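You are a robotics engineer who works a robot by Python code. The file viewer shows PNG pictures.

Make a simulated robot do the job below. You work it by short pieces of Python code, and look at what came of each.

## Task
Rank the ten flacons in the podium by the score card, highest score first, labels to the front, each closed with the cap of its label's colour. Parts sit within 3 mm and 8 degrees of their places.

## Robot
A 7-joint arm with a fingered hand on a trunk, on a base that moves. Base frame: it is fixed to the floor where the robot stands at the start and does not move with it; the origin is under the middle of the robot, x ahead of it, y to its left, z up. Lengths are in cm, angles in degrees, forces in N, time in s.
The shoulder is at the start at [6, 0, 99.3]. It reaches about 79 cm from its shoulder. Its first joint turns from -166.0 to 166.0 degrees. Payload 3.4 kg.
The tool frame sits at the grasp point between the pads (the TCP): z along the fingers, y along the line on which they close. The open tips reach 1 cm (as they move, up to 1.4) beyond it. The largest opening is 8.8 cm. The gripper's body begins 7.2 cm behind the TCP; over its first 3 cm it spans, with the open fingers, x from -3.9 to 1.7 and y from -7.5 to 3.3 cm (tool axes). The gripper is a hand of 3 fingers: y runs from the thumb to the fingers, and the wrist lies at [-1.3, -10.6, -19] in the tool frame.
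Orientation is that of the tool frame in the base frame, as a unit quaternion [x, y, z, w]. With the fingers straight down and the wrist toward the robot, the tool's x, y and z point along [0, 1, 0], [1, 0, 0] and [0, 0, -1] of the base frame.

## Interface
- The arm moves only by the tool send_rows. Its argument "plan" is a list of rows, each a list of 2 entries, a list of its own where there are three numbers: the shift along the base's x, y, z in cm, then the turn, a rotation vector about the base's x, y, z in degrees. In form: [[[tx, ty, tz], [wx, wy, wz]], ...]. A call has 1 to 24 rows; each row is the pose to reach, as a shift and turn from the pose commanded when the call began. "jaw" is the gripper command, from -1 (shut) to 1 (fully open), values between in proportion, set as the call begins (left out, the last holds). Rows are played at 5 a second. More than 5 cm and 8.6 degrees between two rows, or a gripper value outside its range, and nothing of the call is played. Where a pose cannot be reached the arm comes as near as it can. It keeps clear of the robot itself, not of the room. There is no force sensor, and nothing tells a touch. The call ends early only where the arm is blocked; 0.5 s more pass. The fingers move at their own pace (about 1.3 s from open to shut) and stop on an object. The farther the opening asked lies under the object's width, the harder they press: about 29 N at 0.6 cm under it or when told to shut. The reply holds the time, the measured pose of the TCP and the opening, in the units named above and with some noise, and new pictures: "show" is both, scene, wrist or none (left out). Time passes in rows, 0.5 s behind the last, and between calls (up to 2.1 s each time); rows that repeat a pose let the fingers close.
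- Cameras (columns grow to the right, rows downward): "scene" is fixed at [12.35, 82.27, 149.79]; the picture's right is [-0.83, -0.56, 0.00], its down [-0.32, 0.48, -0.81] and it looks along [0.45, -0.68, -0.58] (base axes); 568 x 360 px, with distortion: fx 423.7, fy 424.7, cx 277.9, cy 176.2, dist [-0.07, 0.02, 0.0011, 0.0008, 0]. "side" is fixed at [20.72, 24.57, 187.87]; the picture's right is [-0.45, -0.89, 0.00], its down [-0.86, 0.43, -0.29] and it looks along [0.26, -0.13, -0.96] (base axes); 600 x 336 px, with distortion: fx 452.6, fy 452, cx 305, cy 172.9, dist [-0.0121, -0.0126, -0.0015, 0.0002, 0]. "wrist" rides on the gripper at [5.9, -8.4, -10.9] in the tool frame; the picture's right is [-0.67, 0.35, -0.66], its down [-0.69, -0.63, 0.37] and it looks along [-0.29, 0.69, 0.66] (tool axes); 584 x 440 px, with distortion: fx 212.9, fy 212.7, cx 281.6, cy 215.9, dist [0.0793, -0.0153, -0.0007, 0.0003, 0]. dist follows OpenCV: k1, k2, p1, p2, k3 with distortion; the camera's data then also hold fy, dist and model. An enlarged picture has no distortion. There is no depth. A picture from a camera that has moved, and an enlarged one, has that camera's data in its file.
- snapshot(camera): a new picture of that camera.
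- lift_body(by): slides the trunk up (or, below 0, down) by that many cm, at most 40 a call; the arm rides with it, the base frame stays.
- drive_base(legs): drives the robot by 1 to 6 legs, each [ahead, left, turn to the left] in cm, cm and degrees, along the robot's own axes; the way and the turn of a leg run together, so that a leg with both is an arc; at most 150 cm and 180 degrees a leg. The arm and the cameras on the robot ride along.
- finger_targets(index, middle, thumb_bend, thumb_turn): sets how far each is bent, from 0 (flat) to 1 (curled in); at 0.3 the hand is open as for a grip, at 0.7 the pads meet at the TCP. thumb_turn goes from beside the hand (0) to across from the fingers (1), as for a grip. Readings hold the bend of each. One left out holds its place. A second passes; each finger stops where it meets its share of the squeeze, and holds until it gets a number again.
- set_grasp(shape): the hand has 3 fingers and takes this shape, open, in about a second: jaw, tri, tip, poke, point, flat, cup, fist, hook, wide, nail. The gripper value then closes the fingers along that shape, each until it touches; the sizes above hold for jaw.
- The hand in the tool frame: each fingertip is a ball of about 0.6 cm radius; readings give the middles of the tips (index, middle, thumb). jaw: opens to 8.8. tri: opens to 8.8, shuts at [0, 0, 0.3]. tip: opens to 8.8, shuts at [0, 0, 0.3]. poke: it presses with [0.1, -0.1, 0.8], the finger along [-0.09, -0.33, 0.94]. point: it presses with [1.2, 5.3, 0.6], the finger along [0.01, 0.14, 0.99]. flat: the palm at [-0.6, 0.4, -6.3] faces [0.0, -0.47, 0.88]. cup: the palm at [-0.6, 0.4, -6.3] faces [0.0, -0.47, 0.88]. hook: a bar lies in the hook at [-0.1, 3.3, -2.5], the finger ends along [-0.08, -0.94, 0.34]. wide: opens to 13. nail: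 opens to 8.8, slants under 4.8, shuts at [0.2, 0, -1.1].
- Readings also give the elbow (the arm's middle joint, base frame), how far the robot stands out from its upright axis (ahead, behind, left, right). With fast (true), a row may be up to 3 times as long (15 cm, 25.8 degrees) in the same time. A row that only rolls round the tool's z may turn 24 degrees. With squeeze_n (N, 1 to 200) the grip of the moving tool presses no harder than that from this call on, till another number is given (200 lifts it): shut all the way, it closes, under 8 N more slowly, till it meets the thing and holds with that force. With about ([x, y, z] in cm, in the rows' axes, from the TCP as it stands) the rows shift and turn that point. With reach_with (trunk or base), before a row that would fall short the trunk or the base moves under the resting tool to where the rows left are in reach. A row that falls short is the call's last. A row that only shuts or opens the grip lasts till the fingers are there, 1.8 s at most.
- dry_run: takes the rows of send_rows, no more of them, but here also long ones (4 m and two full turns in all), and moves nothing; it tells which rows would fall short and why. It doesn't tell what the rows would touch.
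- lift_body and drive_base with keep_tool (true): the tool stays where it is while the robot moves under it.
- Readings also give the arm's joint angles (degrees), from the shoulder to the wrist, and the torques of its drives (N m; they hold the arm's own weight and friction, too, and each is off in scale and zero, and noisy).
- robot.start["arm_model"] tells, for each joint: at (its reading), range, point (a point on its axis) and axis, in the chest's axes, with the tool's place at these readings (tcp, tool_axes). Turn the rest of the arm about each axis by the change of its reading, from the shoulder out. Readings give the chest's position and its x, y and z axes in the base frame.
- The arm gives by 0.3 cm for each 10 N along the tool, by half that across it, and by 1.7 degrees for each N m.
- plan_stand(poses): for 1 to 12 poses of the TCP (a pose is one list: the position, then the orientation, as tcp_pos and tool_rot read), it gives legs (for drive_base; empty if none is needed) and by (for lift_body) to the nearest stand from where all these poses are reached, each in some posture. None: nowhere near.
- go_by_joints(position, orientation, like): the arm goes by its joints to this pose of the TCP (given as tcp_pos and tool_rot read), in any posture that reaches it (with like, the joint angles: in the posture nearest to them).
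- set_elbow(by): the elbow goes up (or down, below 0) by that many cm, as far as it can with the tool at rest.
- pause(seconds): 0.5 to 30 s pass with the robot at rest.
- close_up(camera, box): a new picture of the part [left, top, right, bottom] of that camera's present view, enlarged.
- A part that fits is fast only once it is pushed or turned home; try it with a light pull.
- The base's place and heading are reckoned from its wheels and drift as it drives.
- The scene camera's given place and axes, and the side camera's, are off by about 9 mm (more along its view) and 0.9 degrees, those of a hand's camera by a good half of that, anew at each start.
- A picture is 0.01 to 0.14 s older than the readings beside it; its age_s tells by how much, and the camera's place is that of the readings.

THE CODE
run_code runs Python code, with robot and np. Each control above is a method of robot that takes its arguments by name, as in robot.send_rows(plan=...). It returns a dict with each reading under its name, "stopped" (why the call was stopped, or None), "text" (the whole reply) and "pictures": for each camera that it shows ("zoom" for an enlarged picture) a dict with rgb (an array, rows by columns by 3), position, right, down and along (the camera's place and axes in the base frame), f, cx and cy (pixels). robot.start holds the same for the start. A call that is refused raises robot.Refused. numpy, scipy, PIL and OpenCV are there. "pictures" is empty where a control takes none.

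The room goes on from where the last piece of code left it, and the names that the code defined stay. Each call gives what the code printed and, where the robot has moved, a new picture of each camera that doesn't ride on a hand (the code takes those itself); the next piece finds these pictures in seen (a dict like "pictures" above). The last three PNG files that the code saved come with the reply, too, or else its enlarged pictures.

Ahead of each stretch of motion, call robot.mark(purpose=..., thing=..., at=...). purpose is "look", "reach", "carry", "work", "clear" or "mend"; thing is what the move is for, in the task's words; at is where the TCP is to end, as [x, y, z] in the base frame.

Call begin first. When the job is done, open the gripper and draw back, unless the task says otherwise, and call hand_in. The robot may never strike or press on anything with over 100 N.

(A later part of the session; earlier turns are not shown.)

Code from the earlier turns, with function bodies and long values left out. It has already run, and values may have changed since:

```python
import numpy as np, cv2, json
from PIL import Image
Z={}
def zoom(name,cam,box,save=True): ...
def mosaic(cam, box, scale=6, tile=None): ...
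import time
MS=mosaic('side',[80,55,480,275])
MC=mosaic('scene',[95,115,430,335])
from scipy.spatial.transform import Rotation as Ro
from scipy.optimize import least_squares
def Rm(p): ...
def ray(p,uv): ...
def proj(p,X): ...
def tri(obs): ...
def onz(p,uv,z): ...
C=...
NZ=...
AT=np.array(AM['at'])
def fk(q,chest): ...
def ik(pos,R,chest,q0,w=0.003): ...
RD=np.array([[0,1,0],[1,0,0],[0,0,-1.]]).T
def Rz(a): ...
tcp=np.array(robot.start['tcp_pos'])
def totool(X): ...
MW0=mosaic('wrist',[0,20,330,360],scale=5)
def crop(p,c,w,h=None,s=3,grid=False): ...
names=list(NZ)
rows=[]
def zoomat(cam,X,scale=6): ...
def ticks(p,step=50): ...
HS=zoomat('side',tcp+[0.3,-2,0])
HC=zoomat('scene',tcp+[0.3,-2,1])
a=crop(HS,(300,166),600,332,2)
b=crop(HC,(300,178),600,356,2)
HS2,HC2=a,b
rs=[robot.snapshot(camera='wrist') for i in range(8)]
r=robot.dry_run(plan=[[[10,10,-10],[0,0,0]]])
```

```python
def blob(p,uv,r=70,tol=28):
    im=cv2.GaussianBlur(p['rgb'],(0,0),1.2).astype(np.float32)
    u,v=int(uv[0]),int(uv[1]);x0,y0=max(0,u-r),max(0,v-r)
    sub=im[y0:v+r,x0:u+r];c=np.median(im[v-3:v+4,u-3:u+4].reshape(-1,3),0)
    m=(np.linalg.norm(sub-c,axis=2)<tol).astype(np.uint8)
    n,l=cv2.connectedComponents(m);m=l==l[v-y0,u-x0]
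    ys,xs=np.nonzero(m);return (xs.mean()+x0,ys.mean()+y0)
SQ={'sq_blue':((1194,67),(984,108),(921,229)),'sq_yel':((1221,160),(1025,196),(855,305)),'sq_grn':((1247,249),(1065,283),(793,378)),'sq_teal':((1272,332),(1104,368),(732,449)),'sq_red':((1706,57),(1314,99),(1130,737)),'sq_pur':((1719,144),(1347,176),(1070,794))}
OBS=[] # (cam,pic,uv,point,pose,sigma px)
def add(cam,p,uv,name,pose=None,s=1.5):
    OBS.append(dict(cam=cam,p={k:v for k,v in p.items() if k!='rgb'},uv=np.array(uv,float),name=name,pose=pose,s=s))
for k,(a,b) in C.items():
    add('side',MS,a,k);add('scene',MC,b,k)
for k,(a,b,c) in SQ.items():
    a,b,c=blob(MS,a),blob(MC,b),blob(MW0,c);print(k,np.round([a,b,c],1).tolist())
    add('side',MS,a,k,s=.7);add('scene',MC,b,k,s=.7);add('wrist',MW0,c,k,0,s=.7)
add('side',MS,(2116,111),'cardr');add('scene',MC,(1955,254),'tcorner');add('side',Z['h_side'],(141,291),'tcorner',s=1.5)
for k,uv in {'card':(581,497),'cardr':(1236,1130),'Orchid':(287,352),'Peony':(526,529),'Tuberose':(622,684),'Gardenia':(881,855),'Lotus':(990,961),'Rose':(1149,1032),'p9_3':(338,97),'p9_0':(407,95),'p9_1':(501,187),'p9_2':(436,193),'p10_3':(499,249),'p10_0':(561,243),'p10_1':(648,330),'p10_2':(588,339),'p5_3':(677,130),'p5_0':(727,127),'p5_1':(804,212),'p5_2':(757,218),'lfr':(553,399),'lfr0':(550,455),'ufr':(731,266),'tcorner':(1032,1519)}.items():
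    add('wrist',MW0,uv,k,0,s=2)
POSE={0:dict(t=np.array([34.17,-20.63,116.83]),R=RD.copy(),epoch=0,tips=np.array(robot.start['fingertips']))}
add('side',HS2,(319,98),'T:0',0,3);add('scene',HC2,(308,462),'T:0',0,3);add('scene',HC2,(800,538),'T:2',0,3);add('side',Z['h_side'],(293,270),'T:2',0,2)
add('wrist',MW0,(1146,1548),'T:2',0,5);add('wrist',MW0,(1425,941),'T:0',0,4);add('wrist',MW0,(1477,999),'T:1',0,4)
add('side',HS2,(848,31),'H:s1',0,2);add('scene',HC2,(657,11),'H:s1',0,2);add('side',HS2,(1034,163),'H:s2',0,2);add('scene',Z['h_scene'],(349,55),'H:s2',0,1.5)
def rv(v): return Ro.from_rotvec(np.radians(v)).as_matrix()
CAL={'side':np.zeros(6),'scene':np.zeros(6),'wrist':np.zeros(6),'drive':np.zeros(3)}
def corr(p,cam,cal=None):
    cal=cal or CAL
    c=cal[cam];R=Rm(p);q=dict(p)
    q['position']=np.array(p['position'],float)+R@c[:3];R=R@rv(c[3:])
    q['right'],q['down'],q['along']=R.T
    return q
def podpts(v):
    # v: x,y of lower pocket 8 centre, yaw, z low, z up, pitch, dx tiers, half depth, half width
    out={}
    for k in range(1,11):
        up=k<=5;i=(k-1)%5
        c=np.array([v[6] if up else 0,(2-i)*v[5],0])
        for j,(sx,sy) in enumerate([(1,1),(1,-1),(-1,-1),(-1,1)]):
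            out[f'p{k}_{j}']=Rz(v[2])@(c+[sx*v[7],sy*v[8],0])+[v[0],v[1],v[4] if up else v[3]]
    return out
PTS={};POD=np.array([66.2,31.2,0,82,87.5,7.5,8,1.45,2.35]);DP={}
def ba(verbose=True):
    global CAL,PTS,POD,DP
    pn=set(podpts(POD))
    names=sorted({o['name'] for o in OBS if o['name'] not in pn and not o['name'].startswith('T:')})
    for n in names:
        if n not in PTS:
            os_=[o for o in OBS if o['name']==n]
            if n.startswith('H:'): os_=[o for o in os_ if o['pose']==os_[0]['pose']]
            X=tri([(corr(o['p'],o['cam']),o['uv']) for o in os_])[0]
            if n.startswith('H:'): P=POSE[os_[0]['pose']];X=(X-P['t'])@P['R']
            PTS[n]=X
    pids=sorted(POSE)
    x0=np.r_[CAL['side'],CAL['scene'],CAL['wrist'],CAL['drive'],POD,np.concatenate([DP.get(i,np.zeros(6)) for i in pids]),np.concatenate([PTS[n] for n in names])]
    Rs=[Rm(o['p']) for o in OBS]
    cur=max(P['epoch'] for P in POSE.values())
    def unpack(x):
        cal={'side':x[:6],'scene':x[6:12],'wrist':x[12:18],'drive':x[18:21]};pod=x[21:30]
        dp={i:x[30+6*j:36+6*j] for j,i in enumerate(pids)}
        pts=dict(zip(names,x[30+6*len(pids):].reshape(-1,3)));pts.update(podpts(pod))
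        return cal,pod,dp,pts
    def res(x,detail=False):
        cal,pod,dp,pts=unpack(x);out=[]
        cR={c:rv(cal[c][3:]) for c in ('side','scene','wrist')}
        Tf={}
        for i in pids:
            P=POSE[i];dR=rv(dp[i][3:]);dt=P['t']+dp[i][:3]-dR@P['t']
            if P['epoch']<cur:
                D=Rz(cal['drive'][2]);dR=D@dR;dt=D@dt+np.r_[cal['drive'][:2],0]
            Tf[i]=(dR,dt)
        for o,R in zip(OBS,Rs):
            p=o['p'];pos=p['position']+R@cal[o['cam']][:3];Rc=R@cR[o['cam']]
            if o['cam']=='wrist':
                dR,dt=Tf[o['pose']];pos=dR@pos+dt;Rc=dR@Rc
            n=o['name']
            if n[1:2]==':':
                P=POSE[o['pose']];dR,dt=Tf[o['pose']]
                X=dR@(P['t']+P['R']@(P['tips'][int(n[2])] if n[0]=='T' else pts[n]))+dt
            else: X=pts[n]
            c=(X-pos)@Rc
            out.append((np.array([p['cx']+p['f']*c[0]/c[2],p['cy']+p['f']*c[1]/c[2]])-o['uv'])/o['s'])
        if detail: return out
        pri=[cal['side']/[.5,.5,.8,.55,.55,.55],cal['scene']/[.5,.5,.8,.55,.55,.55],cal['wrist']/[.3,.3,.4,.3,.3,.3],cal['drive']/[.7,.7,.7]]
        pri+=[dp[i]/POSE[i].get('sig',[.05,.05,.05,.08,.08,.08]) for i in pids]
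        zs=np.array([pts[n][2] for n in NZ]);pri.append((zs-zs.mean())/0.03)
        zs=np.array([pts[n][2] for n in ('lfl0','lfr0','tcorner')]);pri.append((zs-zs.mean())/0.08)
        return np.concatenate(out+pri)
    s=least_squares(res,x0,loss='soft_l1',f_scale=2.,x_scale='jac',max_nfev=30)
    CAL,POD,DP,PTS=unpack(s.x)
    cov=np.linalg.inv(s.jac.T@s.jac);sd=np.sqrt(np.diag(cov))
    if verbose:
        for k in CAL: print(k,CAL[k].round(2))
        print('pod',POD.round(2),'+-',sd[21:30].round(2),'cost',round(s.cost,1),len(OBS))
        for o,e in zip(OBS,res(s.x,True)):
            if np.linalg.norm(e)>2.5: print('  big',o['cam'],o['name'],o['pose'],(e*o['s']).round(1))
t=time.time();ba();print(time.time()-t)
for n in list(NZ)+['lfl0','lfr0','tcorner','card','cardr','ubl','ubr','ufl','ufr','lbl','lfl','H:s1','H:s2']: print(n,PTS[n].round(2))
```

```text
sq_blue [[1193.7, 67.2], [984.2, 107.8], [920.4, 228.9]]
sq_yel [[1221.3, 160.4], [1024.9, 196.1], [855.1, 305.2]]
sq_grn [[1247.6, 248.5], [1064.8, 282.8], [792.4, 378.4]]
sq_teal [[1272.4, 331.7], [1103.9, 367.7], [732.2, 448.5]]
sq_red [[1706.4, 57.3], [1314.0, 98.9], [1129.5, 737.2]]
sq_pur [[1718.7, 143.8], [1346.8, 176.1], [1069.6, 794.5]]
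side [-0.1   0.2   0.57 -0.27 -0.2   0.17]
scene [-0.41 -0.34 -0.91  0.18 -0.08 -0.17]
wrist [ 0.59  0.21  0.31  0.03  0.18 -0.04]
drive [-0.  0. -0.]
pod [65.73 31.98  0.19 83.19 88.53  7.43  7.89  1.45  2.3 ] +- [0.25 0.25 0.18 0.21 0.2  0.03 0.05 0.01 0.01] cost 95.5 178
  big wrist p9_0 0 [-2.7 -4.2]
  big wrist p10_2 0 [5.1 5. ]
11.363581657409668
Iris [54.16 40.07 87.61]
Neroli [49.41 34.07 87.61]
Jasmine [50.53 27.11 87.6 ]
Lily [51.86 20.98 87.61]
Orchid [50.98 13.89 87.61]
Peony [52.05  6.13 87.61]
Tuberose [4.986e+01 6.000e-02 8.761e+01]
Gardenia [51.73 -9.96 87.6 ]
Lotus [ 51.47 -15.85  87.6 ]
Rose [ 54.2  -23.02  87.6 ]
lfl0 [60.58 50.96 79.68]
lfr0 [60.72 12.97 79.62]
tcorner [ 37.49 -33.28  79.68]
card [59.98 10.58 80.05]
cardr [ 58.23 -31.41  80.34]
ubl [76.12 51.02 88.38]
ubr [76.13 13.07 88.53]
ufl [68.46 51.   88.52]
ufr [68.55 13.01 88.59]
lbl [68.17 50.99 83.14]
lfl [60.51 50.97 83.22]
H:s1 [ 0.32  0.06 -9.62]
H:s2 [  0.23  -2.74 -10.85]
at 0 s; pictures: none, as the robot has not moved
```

```python
from scipy.spatial import ConvexHull
from scipy.ndimage import map_coordinates
CAPUV={'white':((720,1148),(1016,1174)),'purple':((817,1088),(1075,1086)),'teal':((999,951),(1173,900)),'red':((1190,893),(1313,787)),'green':((1347,896),(1449,735)),'orange':((1543,728),(1506,572)),'blue':((1715,694),(1616,503)),'pink':((1819,541),(1601,398)),'yellow':((2015,575),(1757,364)),'black':((2093,423),(1722,277))}
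CT={'white':'barrel','teal':'barrel','purple':'dome','pink':'dome','black':'dome','red':'cyl','orange':'cyl','green':'cyl','blue':'cyl','yellow':'cyl'}
def revolve(prof,n=48):
    a=np.linspace(0,2*np.pi,n,endpoint=False)
    return np.array([[r*np.cos(t),r*np.sin(t),z] for r,z in prof for t in a])
def capprof(t,R,H,e):
    if t=='cyl': return [(R,0),(R,H-0.08),(R-0.08,H)]
    if t=='barrel': return [(R-e*(2*s-1)**2,H*s) for s in np.linspace(0,1,9)]
    return [(R,0)]+[(R*np.cos(a),H-e+e*np.sin(a)) for a in np.linspace(0,np.pi/2*0.98,9)]
def hull_samples(p,X,step=4):
    uv=proj(p,X);h=ConvexHull(uv).vertices;S=[]
    P=uv[h];seg=np.linalg.norm(np.roll(P,-1,0)-P,axis=1);cum=np.r_[0,np.cumsum(seg)]
    for s in np.arange(0,cum[-1],step):
        i=np.searchsorted(cum,s,side='right')-1;f=(s-cum[i])/seg[i];j=(i+1)%len(h)
        d=(P[j]-P[i])/seg[i];S.append((h[i],h[j],f,d[1],-d[0]))
    return np.array(S)
def prep(p,sig=0.8):
    if 'lab' not in p:
        lab=cv2.cvtColor(p['rgb'].astype(np.float32)/255,cv2.COLOR_RGB2Lab);p['lab']=cv2.GaussianBlur(lab,(0,0),sig)
    return p['lab']
def edges(p,uv,n,rng,wl=1.0):
    lab=prep(p);ts=np.arange(-rng-1,rng+1.01,0.5)
    pts=uv[:,None,:]+ts[None,:,None]*n[:,None,:]
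    v=np.stack([map_coordinates(lab[...,c],[pts[...,1],pts[...,0]],order=1,mode='nearest') for c in range(3)],-1)*[wl,1,1]
    g=np.linalg.norm(v[:,4:]-v[:,:-4],axis=2);tt=ts[2:-2]
    k=np.argmax(g*np.exp(-0.5*(tt/(rng*1.2))**2),1);i=np.arange(len(k));kk=np.clip(k,1,len(tt)-2)
    a,b,c=g[i,kk-1],g[i,kk],g[i,kk+1];off=np.clip(0.5*(a-c)/np.minimum(a-2*b+c,-1e-6),-1,1)
    return tt[kk]+off*0.5,b,v[i,np.clip(kk+2-5,0,len(ts)-1)]/[wl,1,1]
def fit_hull(parts,x0,pics,rngs=(7,4,3),prior=None,gmin=4,wl=1.0,keep=None):
    # parts(x)-> list of convex point sets
    x=np.array(x0,float)
    for rng in rngs:
        data=[]
        for pi,p in enumerate(pics):
            for mi,X in enumerate(parts(x)):
                S=hull_samples(p,X,p.get('step',3));i,j,f,n=S[:,0].astype(int),S[:,1].astype(int),S[:,2:3],S[:,3:]
                X3=X[i]*(1-f)+X[j]*f
                uv=proj(p,X3);d,g,inside=edges(p,uv,n,rng*p.get('rs',1),wl)
                h,w=p['rgb'].shape[:2]
                ok=(g>gmin)&(uv[:,0]>3)&(uv[:,1]>3)&(uv[:,0]<w-4)&(uv[:,1]<h-4)
                if keep: ok&=keep(p,mi,X3,uv,inside)
                data.append((p,mi,i[ok],j[ok],f[ok],n[ok],(uv+d[:,None]*n)[ok]))
        def res(x):
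            Xs=parts(x);o=[((proj(p,Xs[mi][i]*(1-f)+Xs[mi][j]*f)-e)*n).sum(1)/p.get('rs',1) for p,mi,i,j,f,n,e in data]
            if prior: o.append(prior(x))
            return np.concatenate(o)
        s=least_squares(res,x,loss='cauchy',f_scale=0.8);x=s.x
    return x,np.median(np.abs(s.fun)),data
def draw(p,Xs,col=(0,255,0),s=3,c=None,w=120,h=None,data=None):
    if c is None: c=proj(p,np.vstack(Xs)).mean(0)
    q=crop({k:v for k,v in p.items() if k!='lab'},c,w,h,s);im=q['rgb']
    for X in Xs:
        uv=proj(q,X)
        if len(X)>2: uv=uv[ConvexHull(uv).vertices]
        cv2.polylines(im,[np.round(uv*16).astype(np.int32)],True,col,1,cv2.LINE_AA,4)
    return im
S_,C_=corr(MS,'side'),corr(MC,'scene')
ZT=79.65
CAP={};ims=[]
for k,(a,b) in CAPUV.items():
    X,e=tri([(S_,a),(C_,b)]);t=CT[k]
    parts=lambda x:[revolve(capprof(t,*x[3:6]))+x[:3]]
    x0=[X[0],X[1],X[2]-1.35,1.22,2.7,{'cyl':0,'barrel':.2,'dome':1.1}[t]]
    x,m,_=fit_hull(parts,x0,[S_,C_],prior=lambda x:np.array([(x[5]-x0[5])*3]))
    CAP[k]=x;print(k,X.round(2),x.round(2),round(m,2))
    ims.append(np.vstack([draw(S_,parts(x),s=1.6),draw(C_,parts(x),s=1.6)]))
Image.fromarray(np.hstack(ims)).save('caps.png')
```

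```text
white [43.96 40.88 81.14] [43.96 40.86 79.83  1.27  2.57  0.22] 0.37
purple [44.52 36.62 80.77] [44.52 36.62 79.75  1.21  2.83  1.27] 0.27
teal [46.16 27.94 81.13] [46.17 27.94 79.73  1.23  2.71  0.22] 0.25
red [44.81 20.14 81.24] [44.83 20.1  79.79  1.22  2.75  0.  ] 0.35
green [41.87 14.6  81.17] [41.86 14.64 79.83  1.21  2.79  0.  ] 0.27
orange [44.51  4.35 81.16] [44.51  4.39 79.81  1.21  2.76  0.  ] 0.33
blue [42.61 -2.56 81.2 ] [42.62 -2.51 79.84  1.21  2.78  0.  ] 0.19
pink [46.55 -9.67 81.01] [46.61 -9.75 79.81  1.24  2.84  1.47] 0.17
yellow [ 41.53 -16.07  81.21] [ 41.56 -16.06  79.87   1.23   2.72   0.  ] 0.27
black [ 45.94 -22.54  80.99] [ 45.99 -22.59  79.83   1.18   2.83   1.27] 0.19
at 0 s; pictures: caps.png
```

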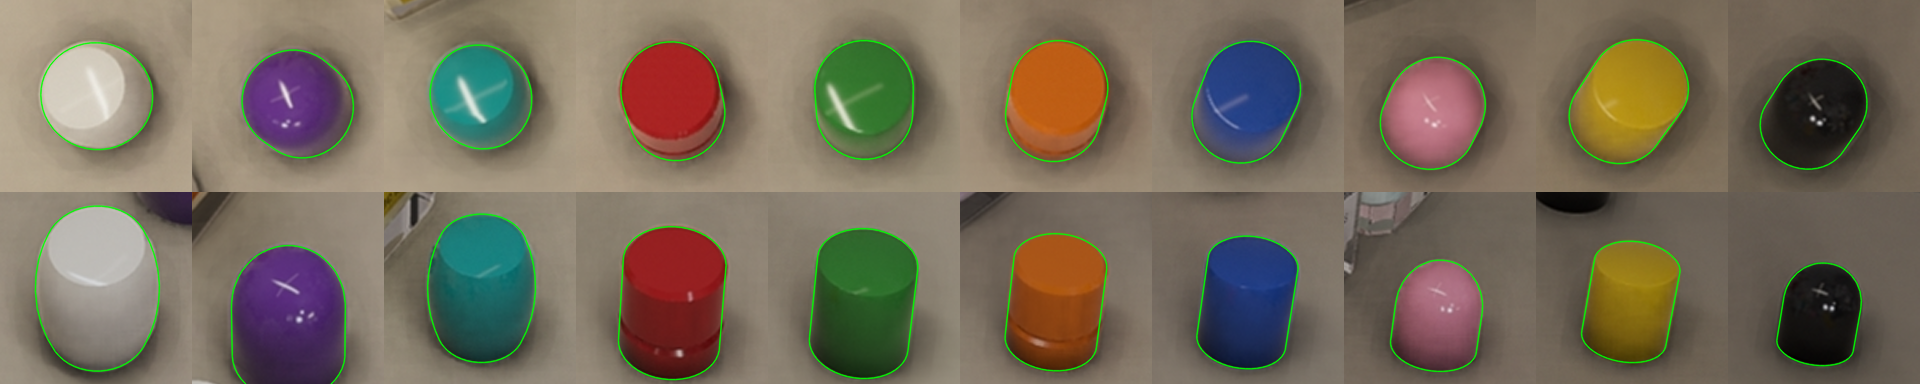

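```python
for a,b in zip([(592,943),(668,912),(684,929),(611,959)],[(785,1012),(845,959),(849,1008),(791,1069)]): print(tri([(S_,a),(C_,b)])[0].round(2))
ZT=79.8
def cyl(R,z0,z1,b=0.06): return revolve([(R-b,z0),(R,z0+b),(R,z1-b),(R-b,z1)],32)
def lab4(a,z0,z1,t): return np.array([[-t,a,z0],[-t,-a,z0],[-t,-a,z1],[-t,a,z1]])
def inside_other(p,uv,X,m=1.0):
    h=cv2.convexHull(proj(p,X).astype(np.float32))
    return np.array([cv2.pointPolygonTest(h,(float(u),float(v)),True)>-m for u,v in uv])
FL={};ims=[]
Y0={'Iris':-4,'Neroli':5,'Jasmine':0,'Lily':-3,'Orchid':8,'Peony':12,'Tuberose':-10,'Gardenia':-3,'Lotus':4,'Rose':0}
for n in NZ:
    def parts(x):
        R=Rz(x[2]);o=np.array([x[0],x[1],ZT])
        return [cyl(x[3],x[4],x[5])+o,cyl(x[6],x[7],x[8])+o,lab4(*x[9:13])@R.T+o]
    x0=np.array([PTS[n][0],PTS[n][1],Y0[n],0.6,6.9,7.82,0.78,5.7,6.5,1.5,1.3,3.9,1.25])
    def keep(p,mi,X3,uv,ins):
        P=parts(x0)
        if mi==0: return X3[:,2]>ZT+7.0
        if mi==1: return ~inside_other(p,uv,P[0],3)&(X3[:,2]<ZT+6.4)
        return np.ones(len(uv),bool)
    x,m,_=fit_hull(parts,x0,[S_,C_],rngs=(8,5,3,2),keep=keep,wl=0.6,prior=lambda x:(x[3:]-x0[3:])*[10,10,5,10,5,10,3,3,3,5])
    FL[n]=x;print(n,x.round(2),round(m,2))
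    ims.append(np.vstack([draw(S_,parts(x),s=2,w=170,h=150,c=proj(S_,[x[0],x[1],ZT+4])),draw(C_,parts(x),s=2,w=170,h=240,c=proj(C_,[x[0],x[1],ZT+4]))]))
Image.fromarray(np.vstack([np.hstack(ims[:5]),np.hstack(ims[5:])])).save('fl.png')
```

```text
[52.79 41.74 84.08]
[52.68 38.68 83.88]
[52.56 38.73 81.47]
[52.74 41.78 81.26]
Iris [54.15 40.12 -1.87  0.6   6.9   7.86  0.76  5.63  6.5   1.5   1.51  4.33
  1.4 ] 0.21
Neroli [49.35 34.13  4.2   0.6   6.9   7.87  0.76  5.65  6.5   1.5   1.52  4.36
  1.4 ] 0.25
Jasmine [50.52 27.17  0.53  0.59  6.9   7.89  0.76  5.65  6.5   1.5   1.52  4.37
  1.4 ] 0.22
Lily [ 5.185e+01  2.098e+01 -4.000e-02  6.000e-01  6.900e+00  7.870e+00
  7.600e-01  5.660e+00  6.500e+00  1.500e+00  1.520e+00  4.350e+00
  1.400e+00] 0.2
Orchid [50.97 13.93  7.38  0.59  6.9   7.91  0.77  5.69  6.5   1.5   1.52  4.35
  1.4 ] 0.3
Peony [52.04  6.15  9.75  0.6   6.9   7.91  0.77  5.71  6.5   1.52  1.56  4.45
  1.41] 0.21
Tuberose [49.84  0.06 -9.73  0.61  6.9   7.92  0.76  5.71  6.5   1.5   1.57  4.39
  1.4 ] 0.18
Gardenia [51.72 -9.99 -5.04  0.55  6.9   7.92  0.7   5.7   6.5   1.54  1.16  3.63
  1.38] 0.31
Lotus [ 51.49 -15.9   -0.22   0.55   6.9    7.91   0.72   5.73   6.5    1.52
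   1.57   4.43   1.41] 0.22
Rose [ 54.17 -23.04  -3.89   0.6    6.9    7.91   0.77   5.72   6.5    1.5
   1.6    4.4    1.41] 0.27
at 0 s; pictures: fl.png
```

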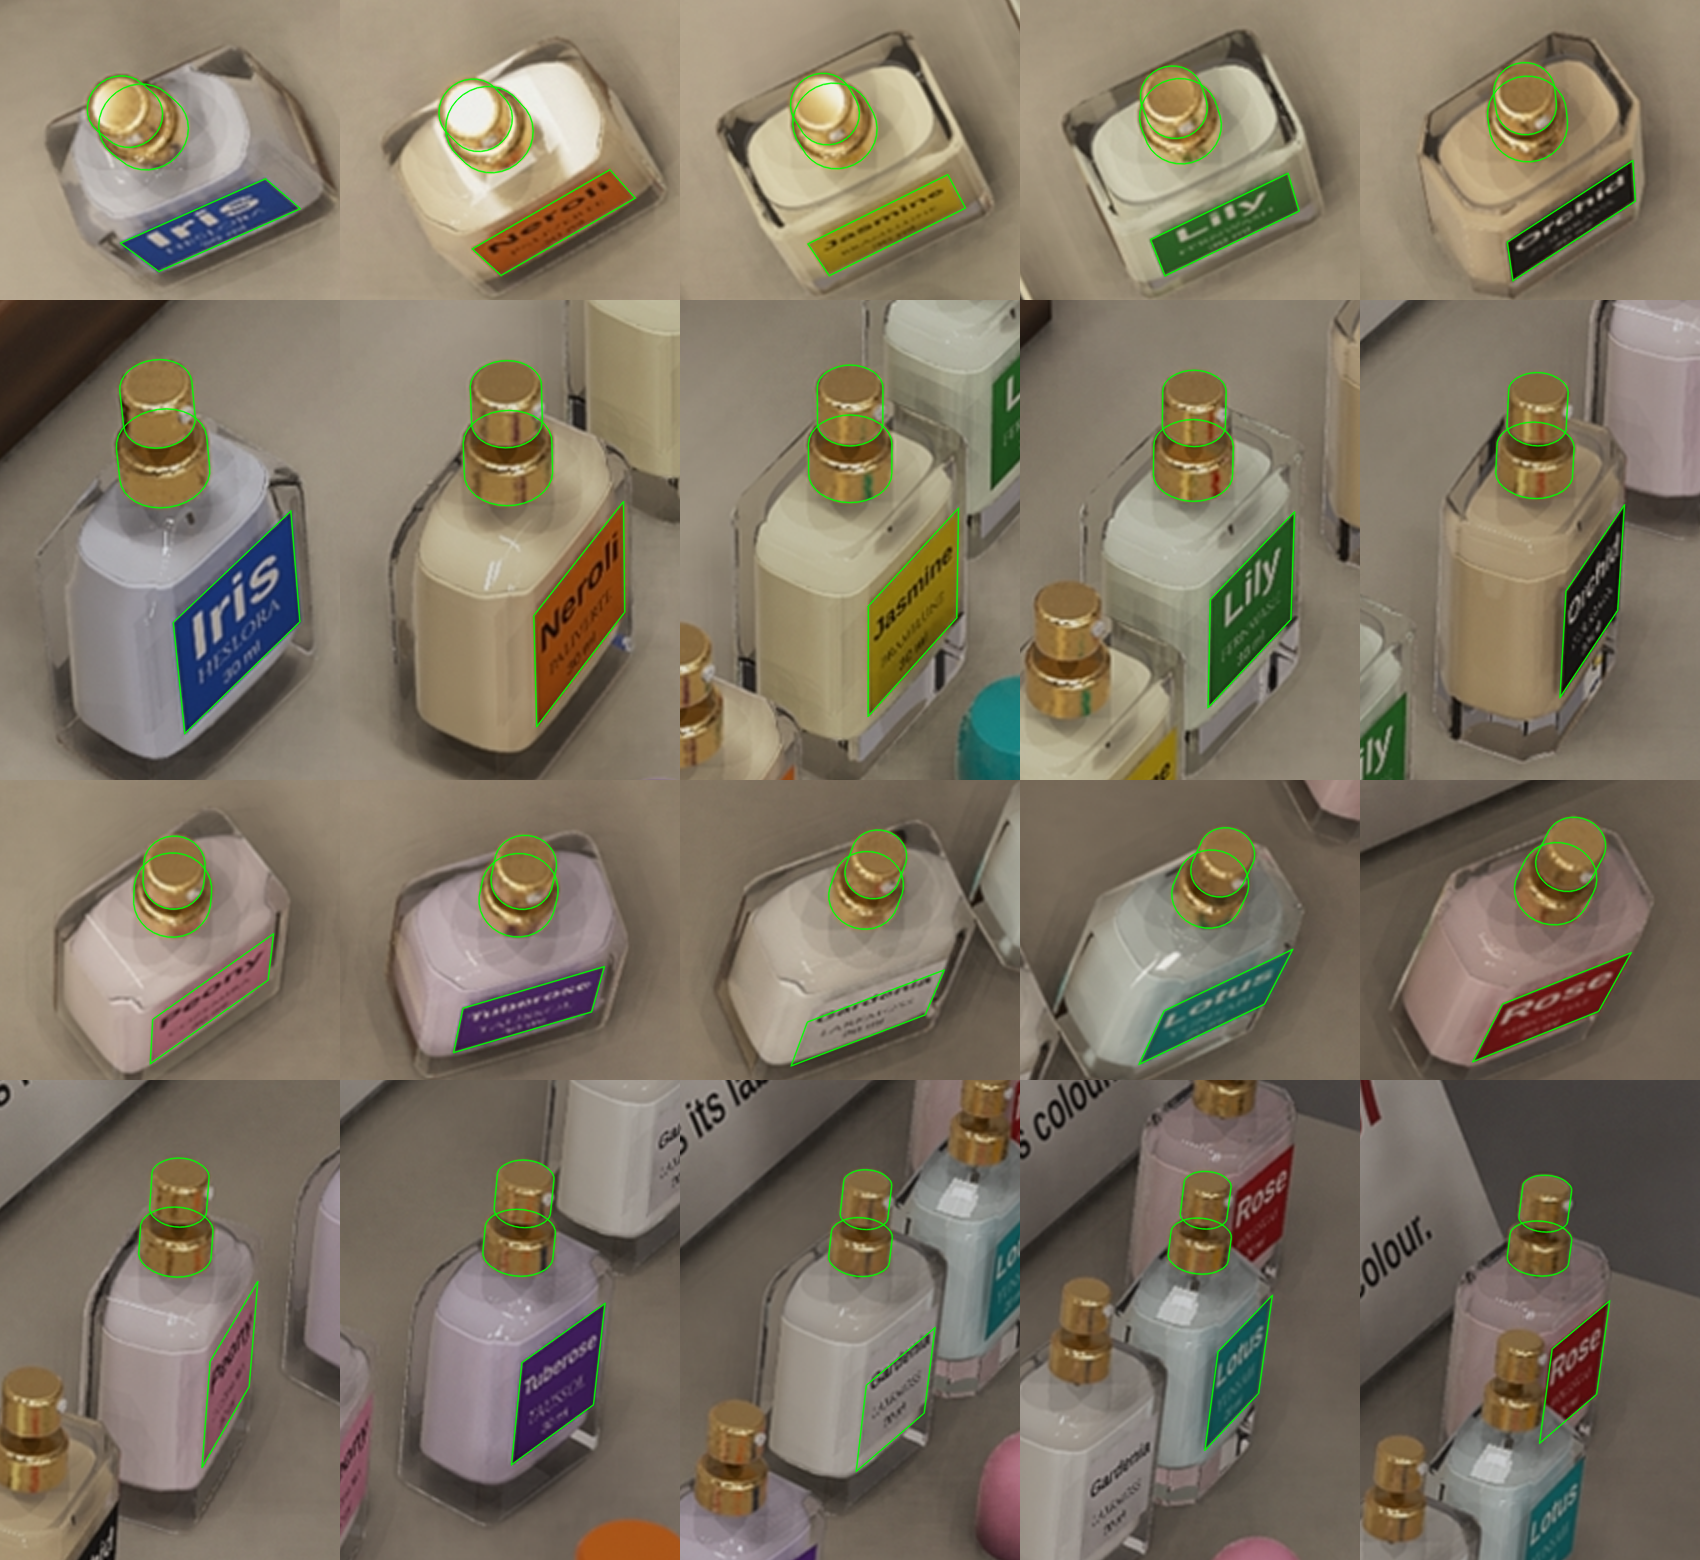

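```python
def rect(p,c,z,w=8,h=6,res=60,yaw=0):
    # top view: picture right = -y, up = +x
    us=(np.arange(int(w*res))-w*res/2)/res;vs=(np.arange(int(h*res))-h*res/2)/res
    U,V=np.meshgrid(us,vs);X=np.stack([-V,-U,0*U],-1)@Rz(yaw).T+[c[0],c[1],z]
    uv=proj(p,X).astype(np.float32);im=cv2.remap(p['rgb'],uv[...,0],uv[...,1],cv2.INTER_CUBIC)
    return im
def gridon(im,res,st=0.5):
    h,w=im.shape[:2];im=im.copy()
    for i in range(-20,21):
        for j in range(-20,21):
            cv2.circle(im,(int(w/2+i*st*res),int(h/2+j*st*res)),1,(0,255,0) if (i%2==0 and j%2==0) else (0,160,255),-1)
    return im
def gam(im,g=0.6): return (255*(im/255.)**g).astype(np.uint8)
def pocket(k):
    return np.mean([PTS[f'p{k}_{j}'] for j in range(4)],0)
W_=corr(MW0,'wrist')
r1=[gridon(gam(rect(p,pocket(k),pocket(k)[2],6.5,5,70,POD[2])),70) for p,k in [(S_,3),(C_,3),(S_,10),(W_,10)]]
r2=[gridon(rect(p,FL[n],z,6.5,5,70,FL[n][2]),70) for p,n,z in [(S_,'Lily',ZT),(S_,'Lily',ZT+5.2),(S_,'Jasmine',ZT),(W_,'Orchid',ZT)]]
r3=[gridon(rect(p,FL[n],z,6.5,5,70,FL[n][2]),70) for p,n,z in [(C_,'Iris',ZT),(C_,'Neroli',ZT),(C_,'Tuberose',ZT),(S_,'Lotus',ZT)]]
Image.fromarray(np.vstack([np.hstack(r1),np.hstack(r2),np.hstack(r3)])).save('r.png')
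```

```text
at 0 s; pictures: r.png
```

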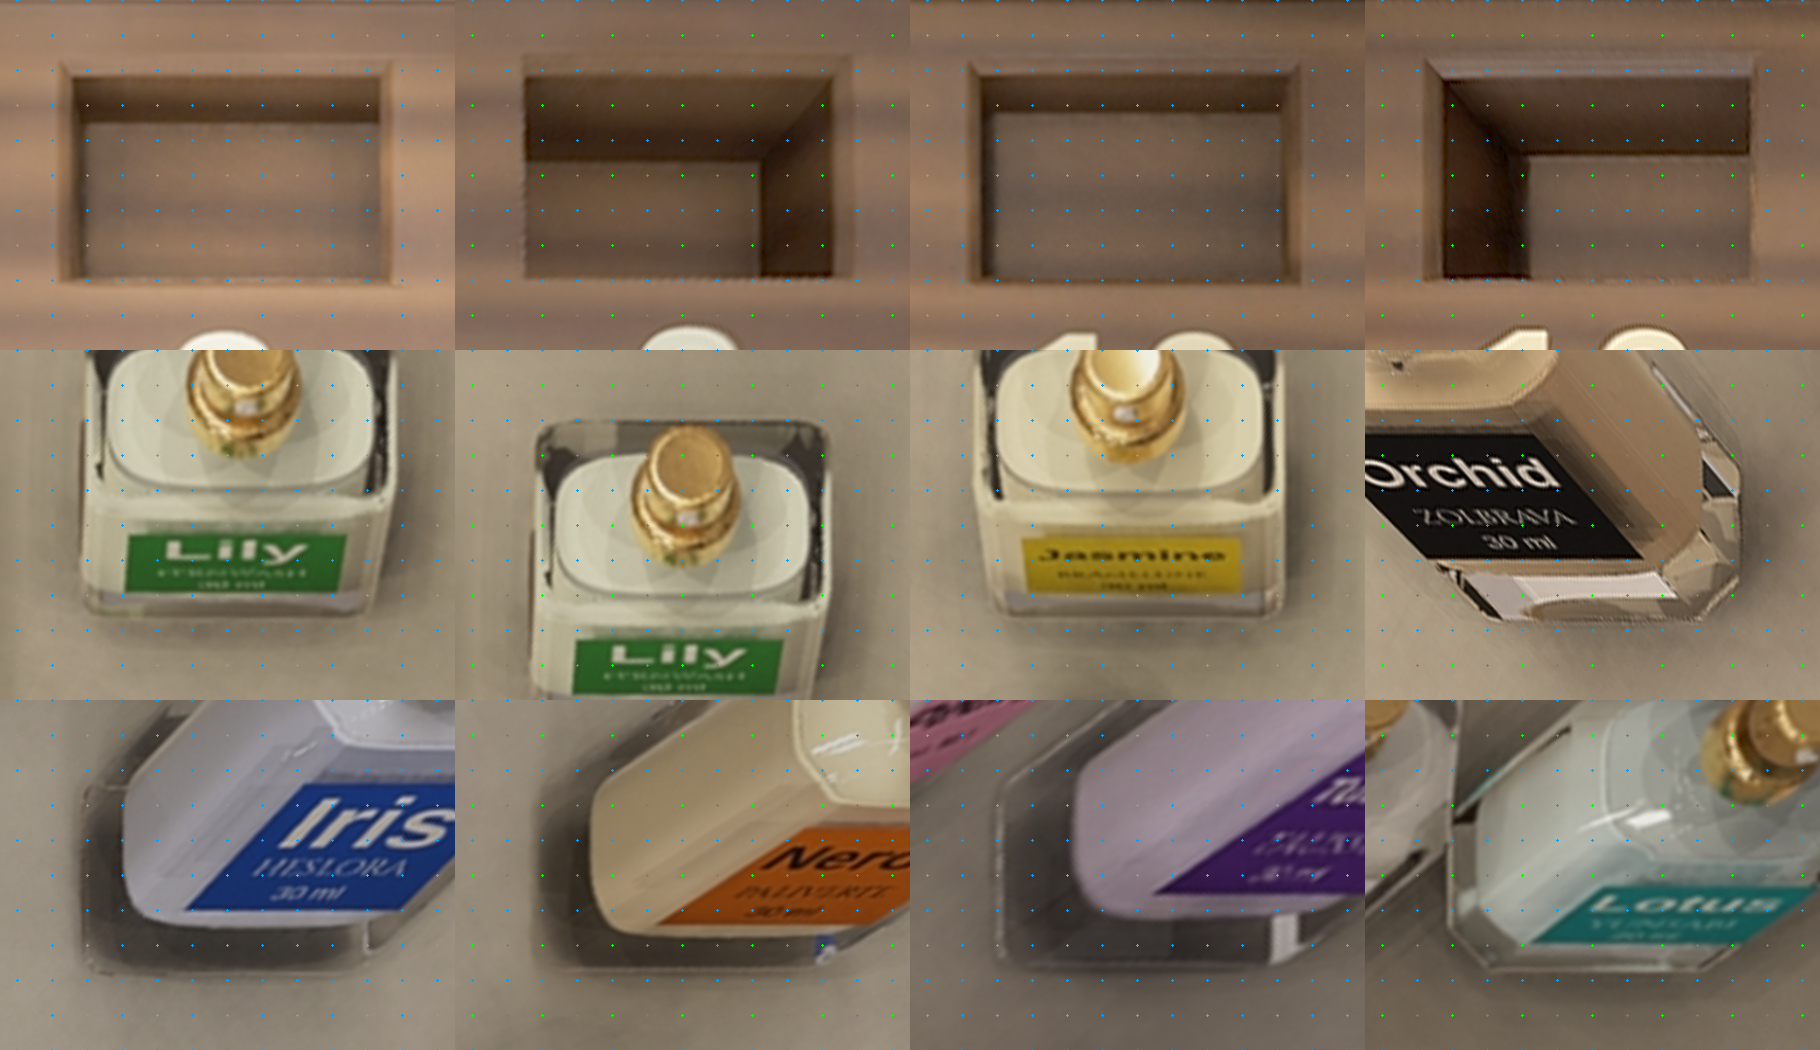

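```python
np.set_printoptions(suppress=True,linewidth=160)
Q=np.array([PTS[k] for k in list(SQ)+['card','cardr']]);c0=Q.mean(0);nC=np.linalg.svd(Q-c0)[2][2];nC*=-np.sign(nC[0]);print('card',c0.round(1),nC.round(3))
def oncard(p,uv):
    o,d=ray(p,uv);return o+d*((c0-o)@nC)/(d@nC)
zc=robot.close_up(camera='scene',box=[225,45,375,205])['pictures']['zoom'];zc=corr(zc,'scene')
print('card top',oncard(zc,(133,122)).round(1),oncard(zc,(334,19)).round(1))
print('table back',onz(S_,(0,558),ZT).round(1),onz(S_,(1090,62),ZT).round(1),onz(C_,(0,955),ZT).round(1))
def margin(P,yaw,ch,q0):
    q,e=ik(np.array(P,float),Rz(yaw)@RD,ch,q0,w=0.002)
    return q,e
def wrist(P,yaw): return np.array(P)+Rz(yaw)@RD@[-1.3,-10.6,-19]
POS=[]
for n in ['Tuberose','Jasmine','Rose','Iris','Gardenia']: POS+=[((*FL[n][:2],z),FL[n][2]) for z in (84,95)]
for n in ['Lily','Peony','Lotus','Neroli','Orchid']: POS+=[((*FL[n][:2],z),90+FL[n][2]) for z in (83.7,90)]
for k in (1,5): POS+=[((*pocket(k)[:2],z),0) for z in (91,98)]+[((*pocket(k)[:2],z),60) for z in (94,100)]
for k in (6,10): POS+=[((*pocket(k)[:2],z),90) for z in (85.7,95)]
for k in CAP: POS+=[((*CAP[k][:2],z),75) for z in (81.5,90)]
Wp=np.array([wrist(*p) for p in POS])
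# shoulder-wrist distance against elbow angle
for e in (2,20,40,60,100,130,140,147):
    q=AT.copy();q[3]=e;p,R,pts=fk(q,np.zeros(3));print(e,np.linalg.norm(p+R@[-1.3,-10.6,-19]-pts[1]).round(1),end='; ')
print()
for bx,by,dz in [(12,15,0),(14,15,0),(14,18,0),(16,15,0),(12,15,8),(14,15,8),(14,18,8),(16,15,8),(14,15,11),(16,15,11),(14,12,10),(15,18,11)]:
    d=np.linalg.norm(Wp-[bx+6,by,99.3+dz],axis=1);print(bx,by,dz,d.min().round(1),np.round(POS[d.argmin()][0]),d.max().round(1),np.round(POS[d.argmax()][0]),POS[d.argmax()][1])
```

```text
card [63.8 -2.3 87.8] [-0.866  0.038  0.499]
card top [ 75.   10.2 106.2] [ 73.1 -31.7 106.2]
table back [80.7 58.4 79.8] [81.1  7.6 79.8] [80.6 53.  79.8]
2 57.2; 20 57.5; 40 56.1; 60 53.0; 100 42.2; 130 30.7; 140 26.4; 147 23.3; 
12 15 0 24.7 [51. 27. 84.] 59.3 [ 74.  47. 100.] 60
14 15 0 23.0 [51. 27. 84.] 57.6 [ 74.  47. 100.] 60
14 18 0 21.7 [51. 27. 84.] 57.6 [ 46. -23.  90.] 75
16 15 0 21.2 [51. 27. 84.] 55.9 [ 74.  47. 100.] 60
12 15 8 24.8 [51. 27. 84.] 57.1 [ 74.  47. 100.] 60
14 15 8 23.1 [51. 27. 84.] 55.3 [ 74.  47. 100.] 60
14 18 8 21.8 [51. 27. 84.] 57.1 [ 46. -23.  82.] 75
16 15 8 21.4 [51. 27. 84.] 53.6 [ 46. -23.  82.] 75
14 15 11 23.0 [51. 27. 95.] 54.9 [ 46. -23.  82.] 75
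16 15 11 21.2 [51. 27. 95.] 54.1 [ 46. -23.  82.] 75
14 12 10 21.9 [42. 15. 90.] 56.2 [ 74.  47. 100.] 60
15 18 11 20.8 [51. 27. 95.] 57.1 [ 46. -23.  82.] 75
at 0 s; pictures: 093_zoom.png
```

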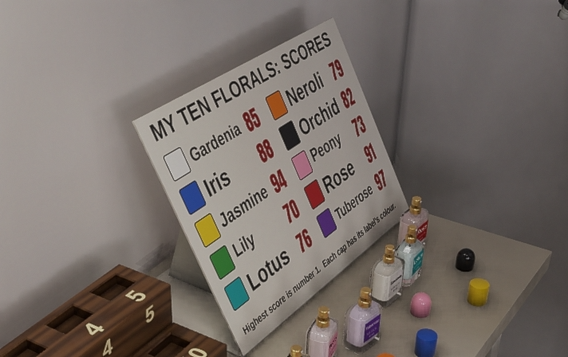

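```python
def Rt(yaw,lean=0): # lean: wrist tips toward the tool's +x side
    return Rz(yaw)@RD@Ro.from_euler('y',-lean,degrees=True).as_matrix()
print((Rt(90,18)@[0,0,-10]).round(1))
def wr(P,R): return np.array(P)+R@[-1.3,-10.6,-19]
UP=['Tuberose','Jasmine','Rose','Iris','Gardenia'];LO=['Orchid','Neroli','Lotus','Peony','Lily']
COL=dict(zip(UP+LO,['purple','yellow','red','blue','white','black','orange','teal','pink','green']))
POS=[]
for n in UP: POS+=[((*FL[n][:2],z),Rt(FL[n][2]),n) for z in (84,90,95)]
for n in LO: POS+=[((*FL[n][:2],z),Rt(90+FL[n][2],16),n) for z in (83.7,90)]+[((*FL[n][:2],z),Rt(75),n) for z in (87,91)]
for k in (1,5): POS+=[((*pocket(k)[:2],z),Rt(0),k) for z in (91,97.5)]
for k in (6,10): POS+=[((*pocket(k)[:2],z),Rt(90,16),k) for z in (85.7,93)]
for k,yw in dict(purple=20,yellow=0,red=60,blue=20,white=0,black=30,orange=70,teal=80,pink=50,green=85).items(): POS+=[((*CAP[k][:2],z),Rt(yw),k) for z in (81.5,90)]
Wp=np.array([wr(p[0],p[1]) for p in POS]);out=[]
for bx in np.arange(8,17,1.):
    for by in np.arange(8,22,1.):
        for dz in (0,4,8,10):
            d=np.linalg.norm(Wp-[bx+6,by,99.3+dz],axis=1);out.append((min((d.min()-23.3),(57.3-d.max())*1.3),bx,by,dz,d.min(),POS[d.argmin()][2],d.max(),POS[d.argmax()][2]))
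out.sort(key=lambda o:-o[0])
for o in out[:8]+[o for o in out if o[3]==0][:3]+[o for o in out if o[3]==4][:3]: print([round(v,1) if isinstance(v,float) else v for v in map(lambda v:float(v) if isinstance(v,np.floating) else v,o)])
ch=np.array([11.5,15,107.3])
for p in POS[::2]:
    q,e=ik(np.array(p[0]),p[1],ch,np.array([0,40,0,100,0,30,-20.]),w=0.002);print(p[2],q.round(0),round(e,2),fk(q,ch)[2][3].round(0))
```

```text
[-3.1  0.   9.5]
[1.4, 10.0, 16.0, 10, 24.7, 'purple', 56.0, 1]
[1.4, 10.0, 16.0, 8, 24.8, 'purple', 56.3, 1]
[1.3, 9.0, 17.0, 10, 24.9, 'purple', 56.3, 1]
[1.0, 10.0, 15.0, 10, 25.1, 'red', 56.5, 1]
[0.9, 10.0, 17.0, 4, 24.2, 'purple', 56.5, 1]
[0.9, 9.0, 17.0, 8, 24.9, 'purple', 56.6, 1]
[0.9, 11.0, 15.0, 8, 24.2, 'red', 56.0, 1]
[0.8, 10.0, 17.0, 8, 24.1, 'purple', 55.7, 1]
[0.2, 10.0, 18.0, 0, 23.5, 'purple', 57.1, 1]
[0.0, 11.0, 17.0, 0, 23.3, 'purple', 56.8, 1]
[-0.0, 11.0, 16.0, 0, 24.0, 'purple', 57.3, 1]
[0.9, 10.0, 17.0, 4, 24.2, 'purple', 56.5, 1]
[0.8, 11.0, 16.0, 4, 24.1, 'purple', 56.2, 1]
[0.7, 11.0, 15.0, 4, 24.3, 'red', 56.8, 1]
Tuberose [ 49.  20.  15. 140. -39. -17.  15.] 0.01 [ 26.   7. 131.]
Tuberose [  8.  -4. -25. 139.  50.  16. -69.] 0.01 [ 18.  13. 134.]
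Jasmine [-12.   4.  14. 143. -94.  16. 114.] 0.02 [ 22.  17. 133.]
Rose [ 78.  53.  31.  86.  15.  26. -72.] 0.0 [ 24.  -7. 121.]
Rose [ 64.  36.  10.  85.  35.  42. -76.] 0.0 [ 26.  -1. 126.]
Iris [-95.  37. -59. 118.  12.  15.  39.] 0.0 [ 19.  32. 127.]
Gardenia [ 90.  42.  47. 120. -10.   4. -43.] 0.0 [ 20.  -4. 125.]
Gardenia [ 40.  13.  -8. 119.  56.  31. -86.] 0.01 [ 24.   9. 132.]
Orchid [  87.   52.   77.  124.  -16.   44. -108.] 0.0 [ 22.  -6. 123.]
Orchid [  32.   18.   13.  122.   43.   53. -125.] 0.0 [ 27.  10. 131.]
Neroli [ 54.  43.  77. 132. -24.  16. -67.] 0.0 [ 31.   2. 126.]
Neroli [ 50.  36.  73. 128.  -6.  20. -57.] 0.0 [ 30.   5. 128.]
Lotus [  70.   54.   27.   69.   12.   82. -149.] 0.0 [ 27.  -6. 120.]
Lotus [  63.   55.   21.   61.   14.   87. -126.] 0.0 [ 29.  -5. 120.]
Peony [  59.   30.   31.  112.   26.   60. -151.] 0.0 [ 27.   3. 129.]
Peony [  45.   25.   17.  111.   33.   60. -125.] 0.0 [ 28.   6. 129.]
Lily [ 79.  51.  80. 130. -22.  30. -87.] 0.0 [ 25.  -5. 123.]
Lily [  26.   17.   20.  124.   46.   45. -118.] 0.0 [ 28.  11. 131.]
1 [-41.  57. -16.  44.  -9.  49.  40.] 0.0 [ 36.  30. 119.]
5 [-5. 31. -6. 86.  4. 25. -2.] 0.0 [ 34.  16. 128.]
6 [  0.  50.  41.  77.  -2.  32. -73.] 0.0 [ 39.  17. 122.]
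10 [  46.   46.   49.   91.    8.   48. -110.] 0.0 [ 33.   2. 124.]
purple [-21.   3.  24. 145. -96.  15. 115.] 0.02 [ 21.  18. 133.]
yellow [  58.   21.  -10.  119.   62.   43. -116.] 0.0 [ 24.   4. 130.]
red [   7.    1.   -5.  146.   65.   39. -126.] 0.01 [ 21.  14. 133.]
blue [  37.    8.  -19.  138.   63.   44. -126.] 0.01 [ 22.  10. 133.]
white [-43.  11.  15. 133. -71.  35. 117.] 0.01 [ 23.  21. 132.]
black [  76.   45.   15.   80.   30.   63. -110.] 0.0 [ 23.  -5. 123.]
orange [  41.   16.    0.  126.   41.   60. -138.] 0.0 [ 26.   8. 131.]
teal [  10.    9.   15.  136.   58.   40. -123.] 0.01 [ 25.  15. 132.]
pink [  63.   31.    9.  104.   36.   62. -126.] 0.0 [ 25.   1. 128.]
green [  21.    7.   -3.  139.   43.   57. -141.] 0.0 [ 24.  12. 133.]
at 0 s; pictures: none, as the robot has not moved
```

```python
robot.mark(purpose='reach',thing='purple cap',at=[44.5,36.6,81.5])
r1=robot.drive_base(legs=[[10,16,0]]);print(r1['text'])
r=robot.lift_body(by=9,keep_tool=True);print(r['text'])
LAST=r
MW1=mosaic('wrist',[0,0,340,330],scale=4)
Image.fromarray(MW1['rgb']).save('MW1.png');print(MW1['position'],MW1['right'],MW1['along'])
```

```text
time_s: 1.8
tcp_pos: [44.11, -4.39, 116.94]
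tool_rot: [0.708, 0.706, 0.001, 0.0]
width: 8.78
shape: jaw
bend: [0.3, 0.3, 0.3, 0.97]
fingertips: [[0.47, 4.9, 0.23], [-0.92, 4.99, 0.25], [-0.07, -5.06, 0.07]]
joint angles: [49.1, -10.6, -1.7, 87.6, 28.1, 79.0, -50.4]
joint torques: [0.16, -2.72, -0.34, -4.47, 0.27, -0.27, 0.01]
elbow: [15.17, 17.48, 125.54]
trunk travel left (down, up): [-46.6, 12.4]
robot x, y, heading: [10.06, 16.08, -0.2]
stands out: [40.5, 25.8, 26.0, 26.8]
chest position: [10.11, 16.43, 99.34]
chest axes: [[1.0, -0.0035, 0.0006], [0.0035, 1.0, -0.0005], [-0.0006, 0.0005, 1.0]]
time_s: 3.6
tcp_pos: [44.26, -4.34, 116.73]
tool_rot: [0.708, 0.706, 0.001, 0.0]
width: 8.78
shape: jaw
bend: [0.3, 0.3, 0.3, 0.97]
fingertips: [[0.47, 4.9, 0.23], [-0.92, 4.99, 0.25], [-0.07, -5.06, 0.07]]
joint angles: [48.2, -14.3, -2.5, 107.5, 30.4, 64.7, -58.5]
joint torques: [-0.02, -2.28, -0.5, -4.79, 0.26, -0.22, 0.02]
elbow: [14.18, 18.49, 133.99]
trunk travel left (down, up): [-55.6, 3.4]
robot x, y, heading: [10.05, 16.07, -0.2]
stands out: [40.5, 25.8, 26.0, 26.8]
chest position: [10.07, 16.34, 108.04]
chest axes: [[1.0, -0.0034, 0.0007], [0.0034, 1.0, -0.0003], [-0.0007, 0.0003, 1.0]]
[ 35.97   1.5  127.64] [ 0.3463 -0.6706  0.656 ] [ 0.6942 -0.2872 -0.6599]
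at 4 s; pictures: scene, side, MW1.png
```

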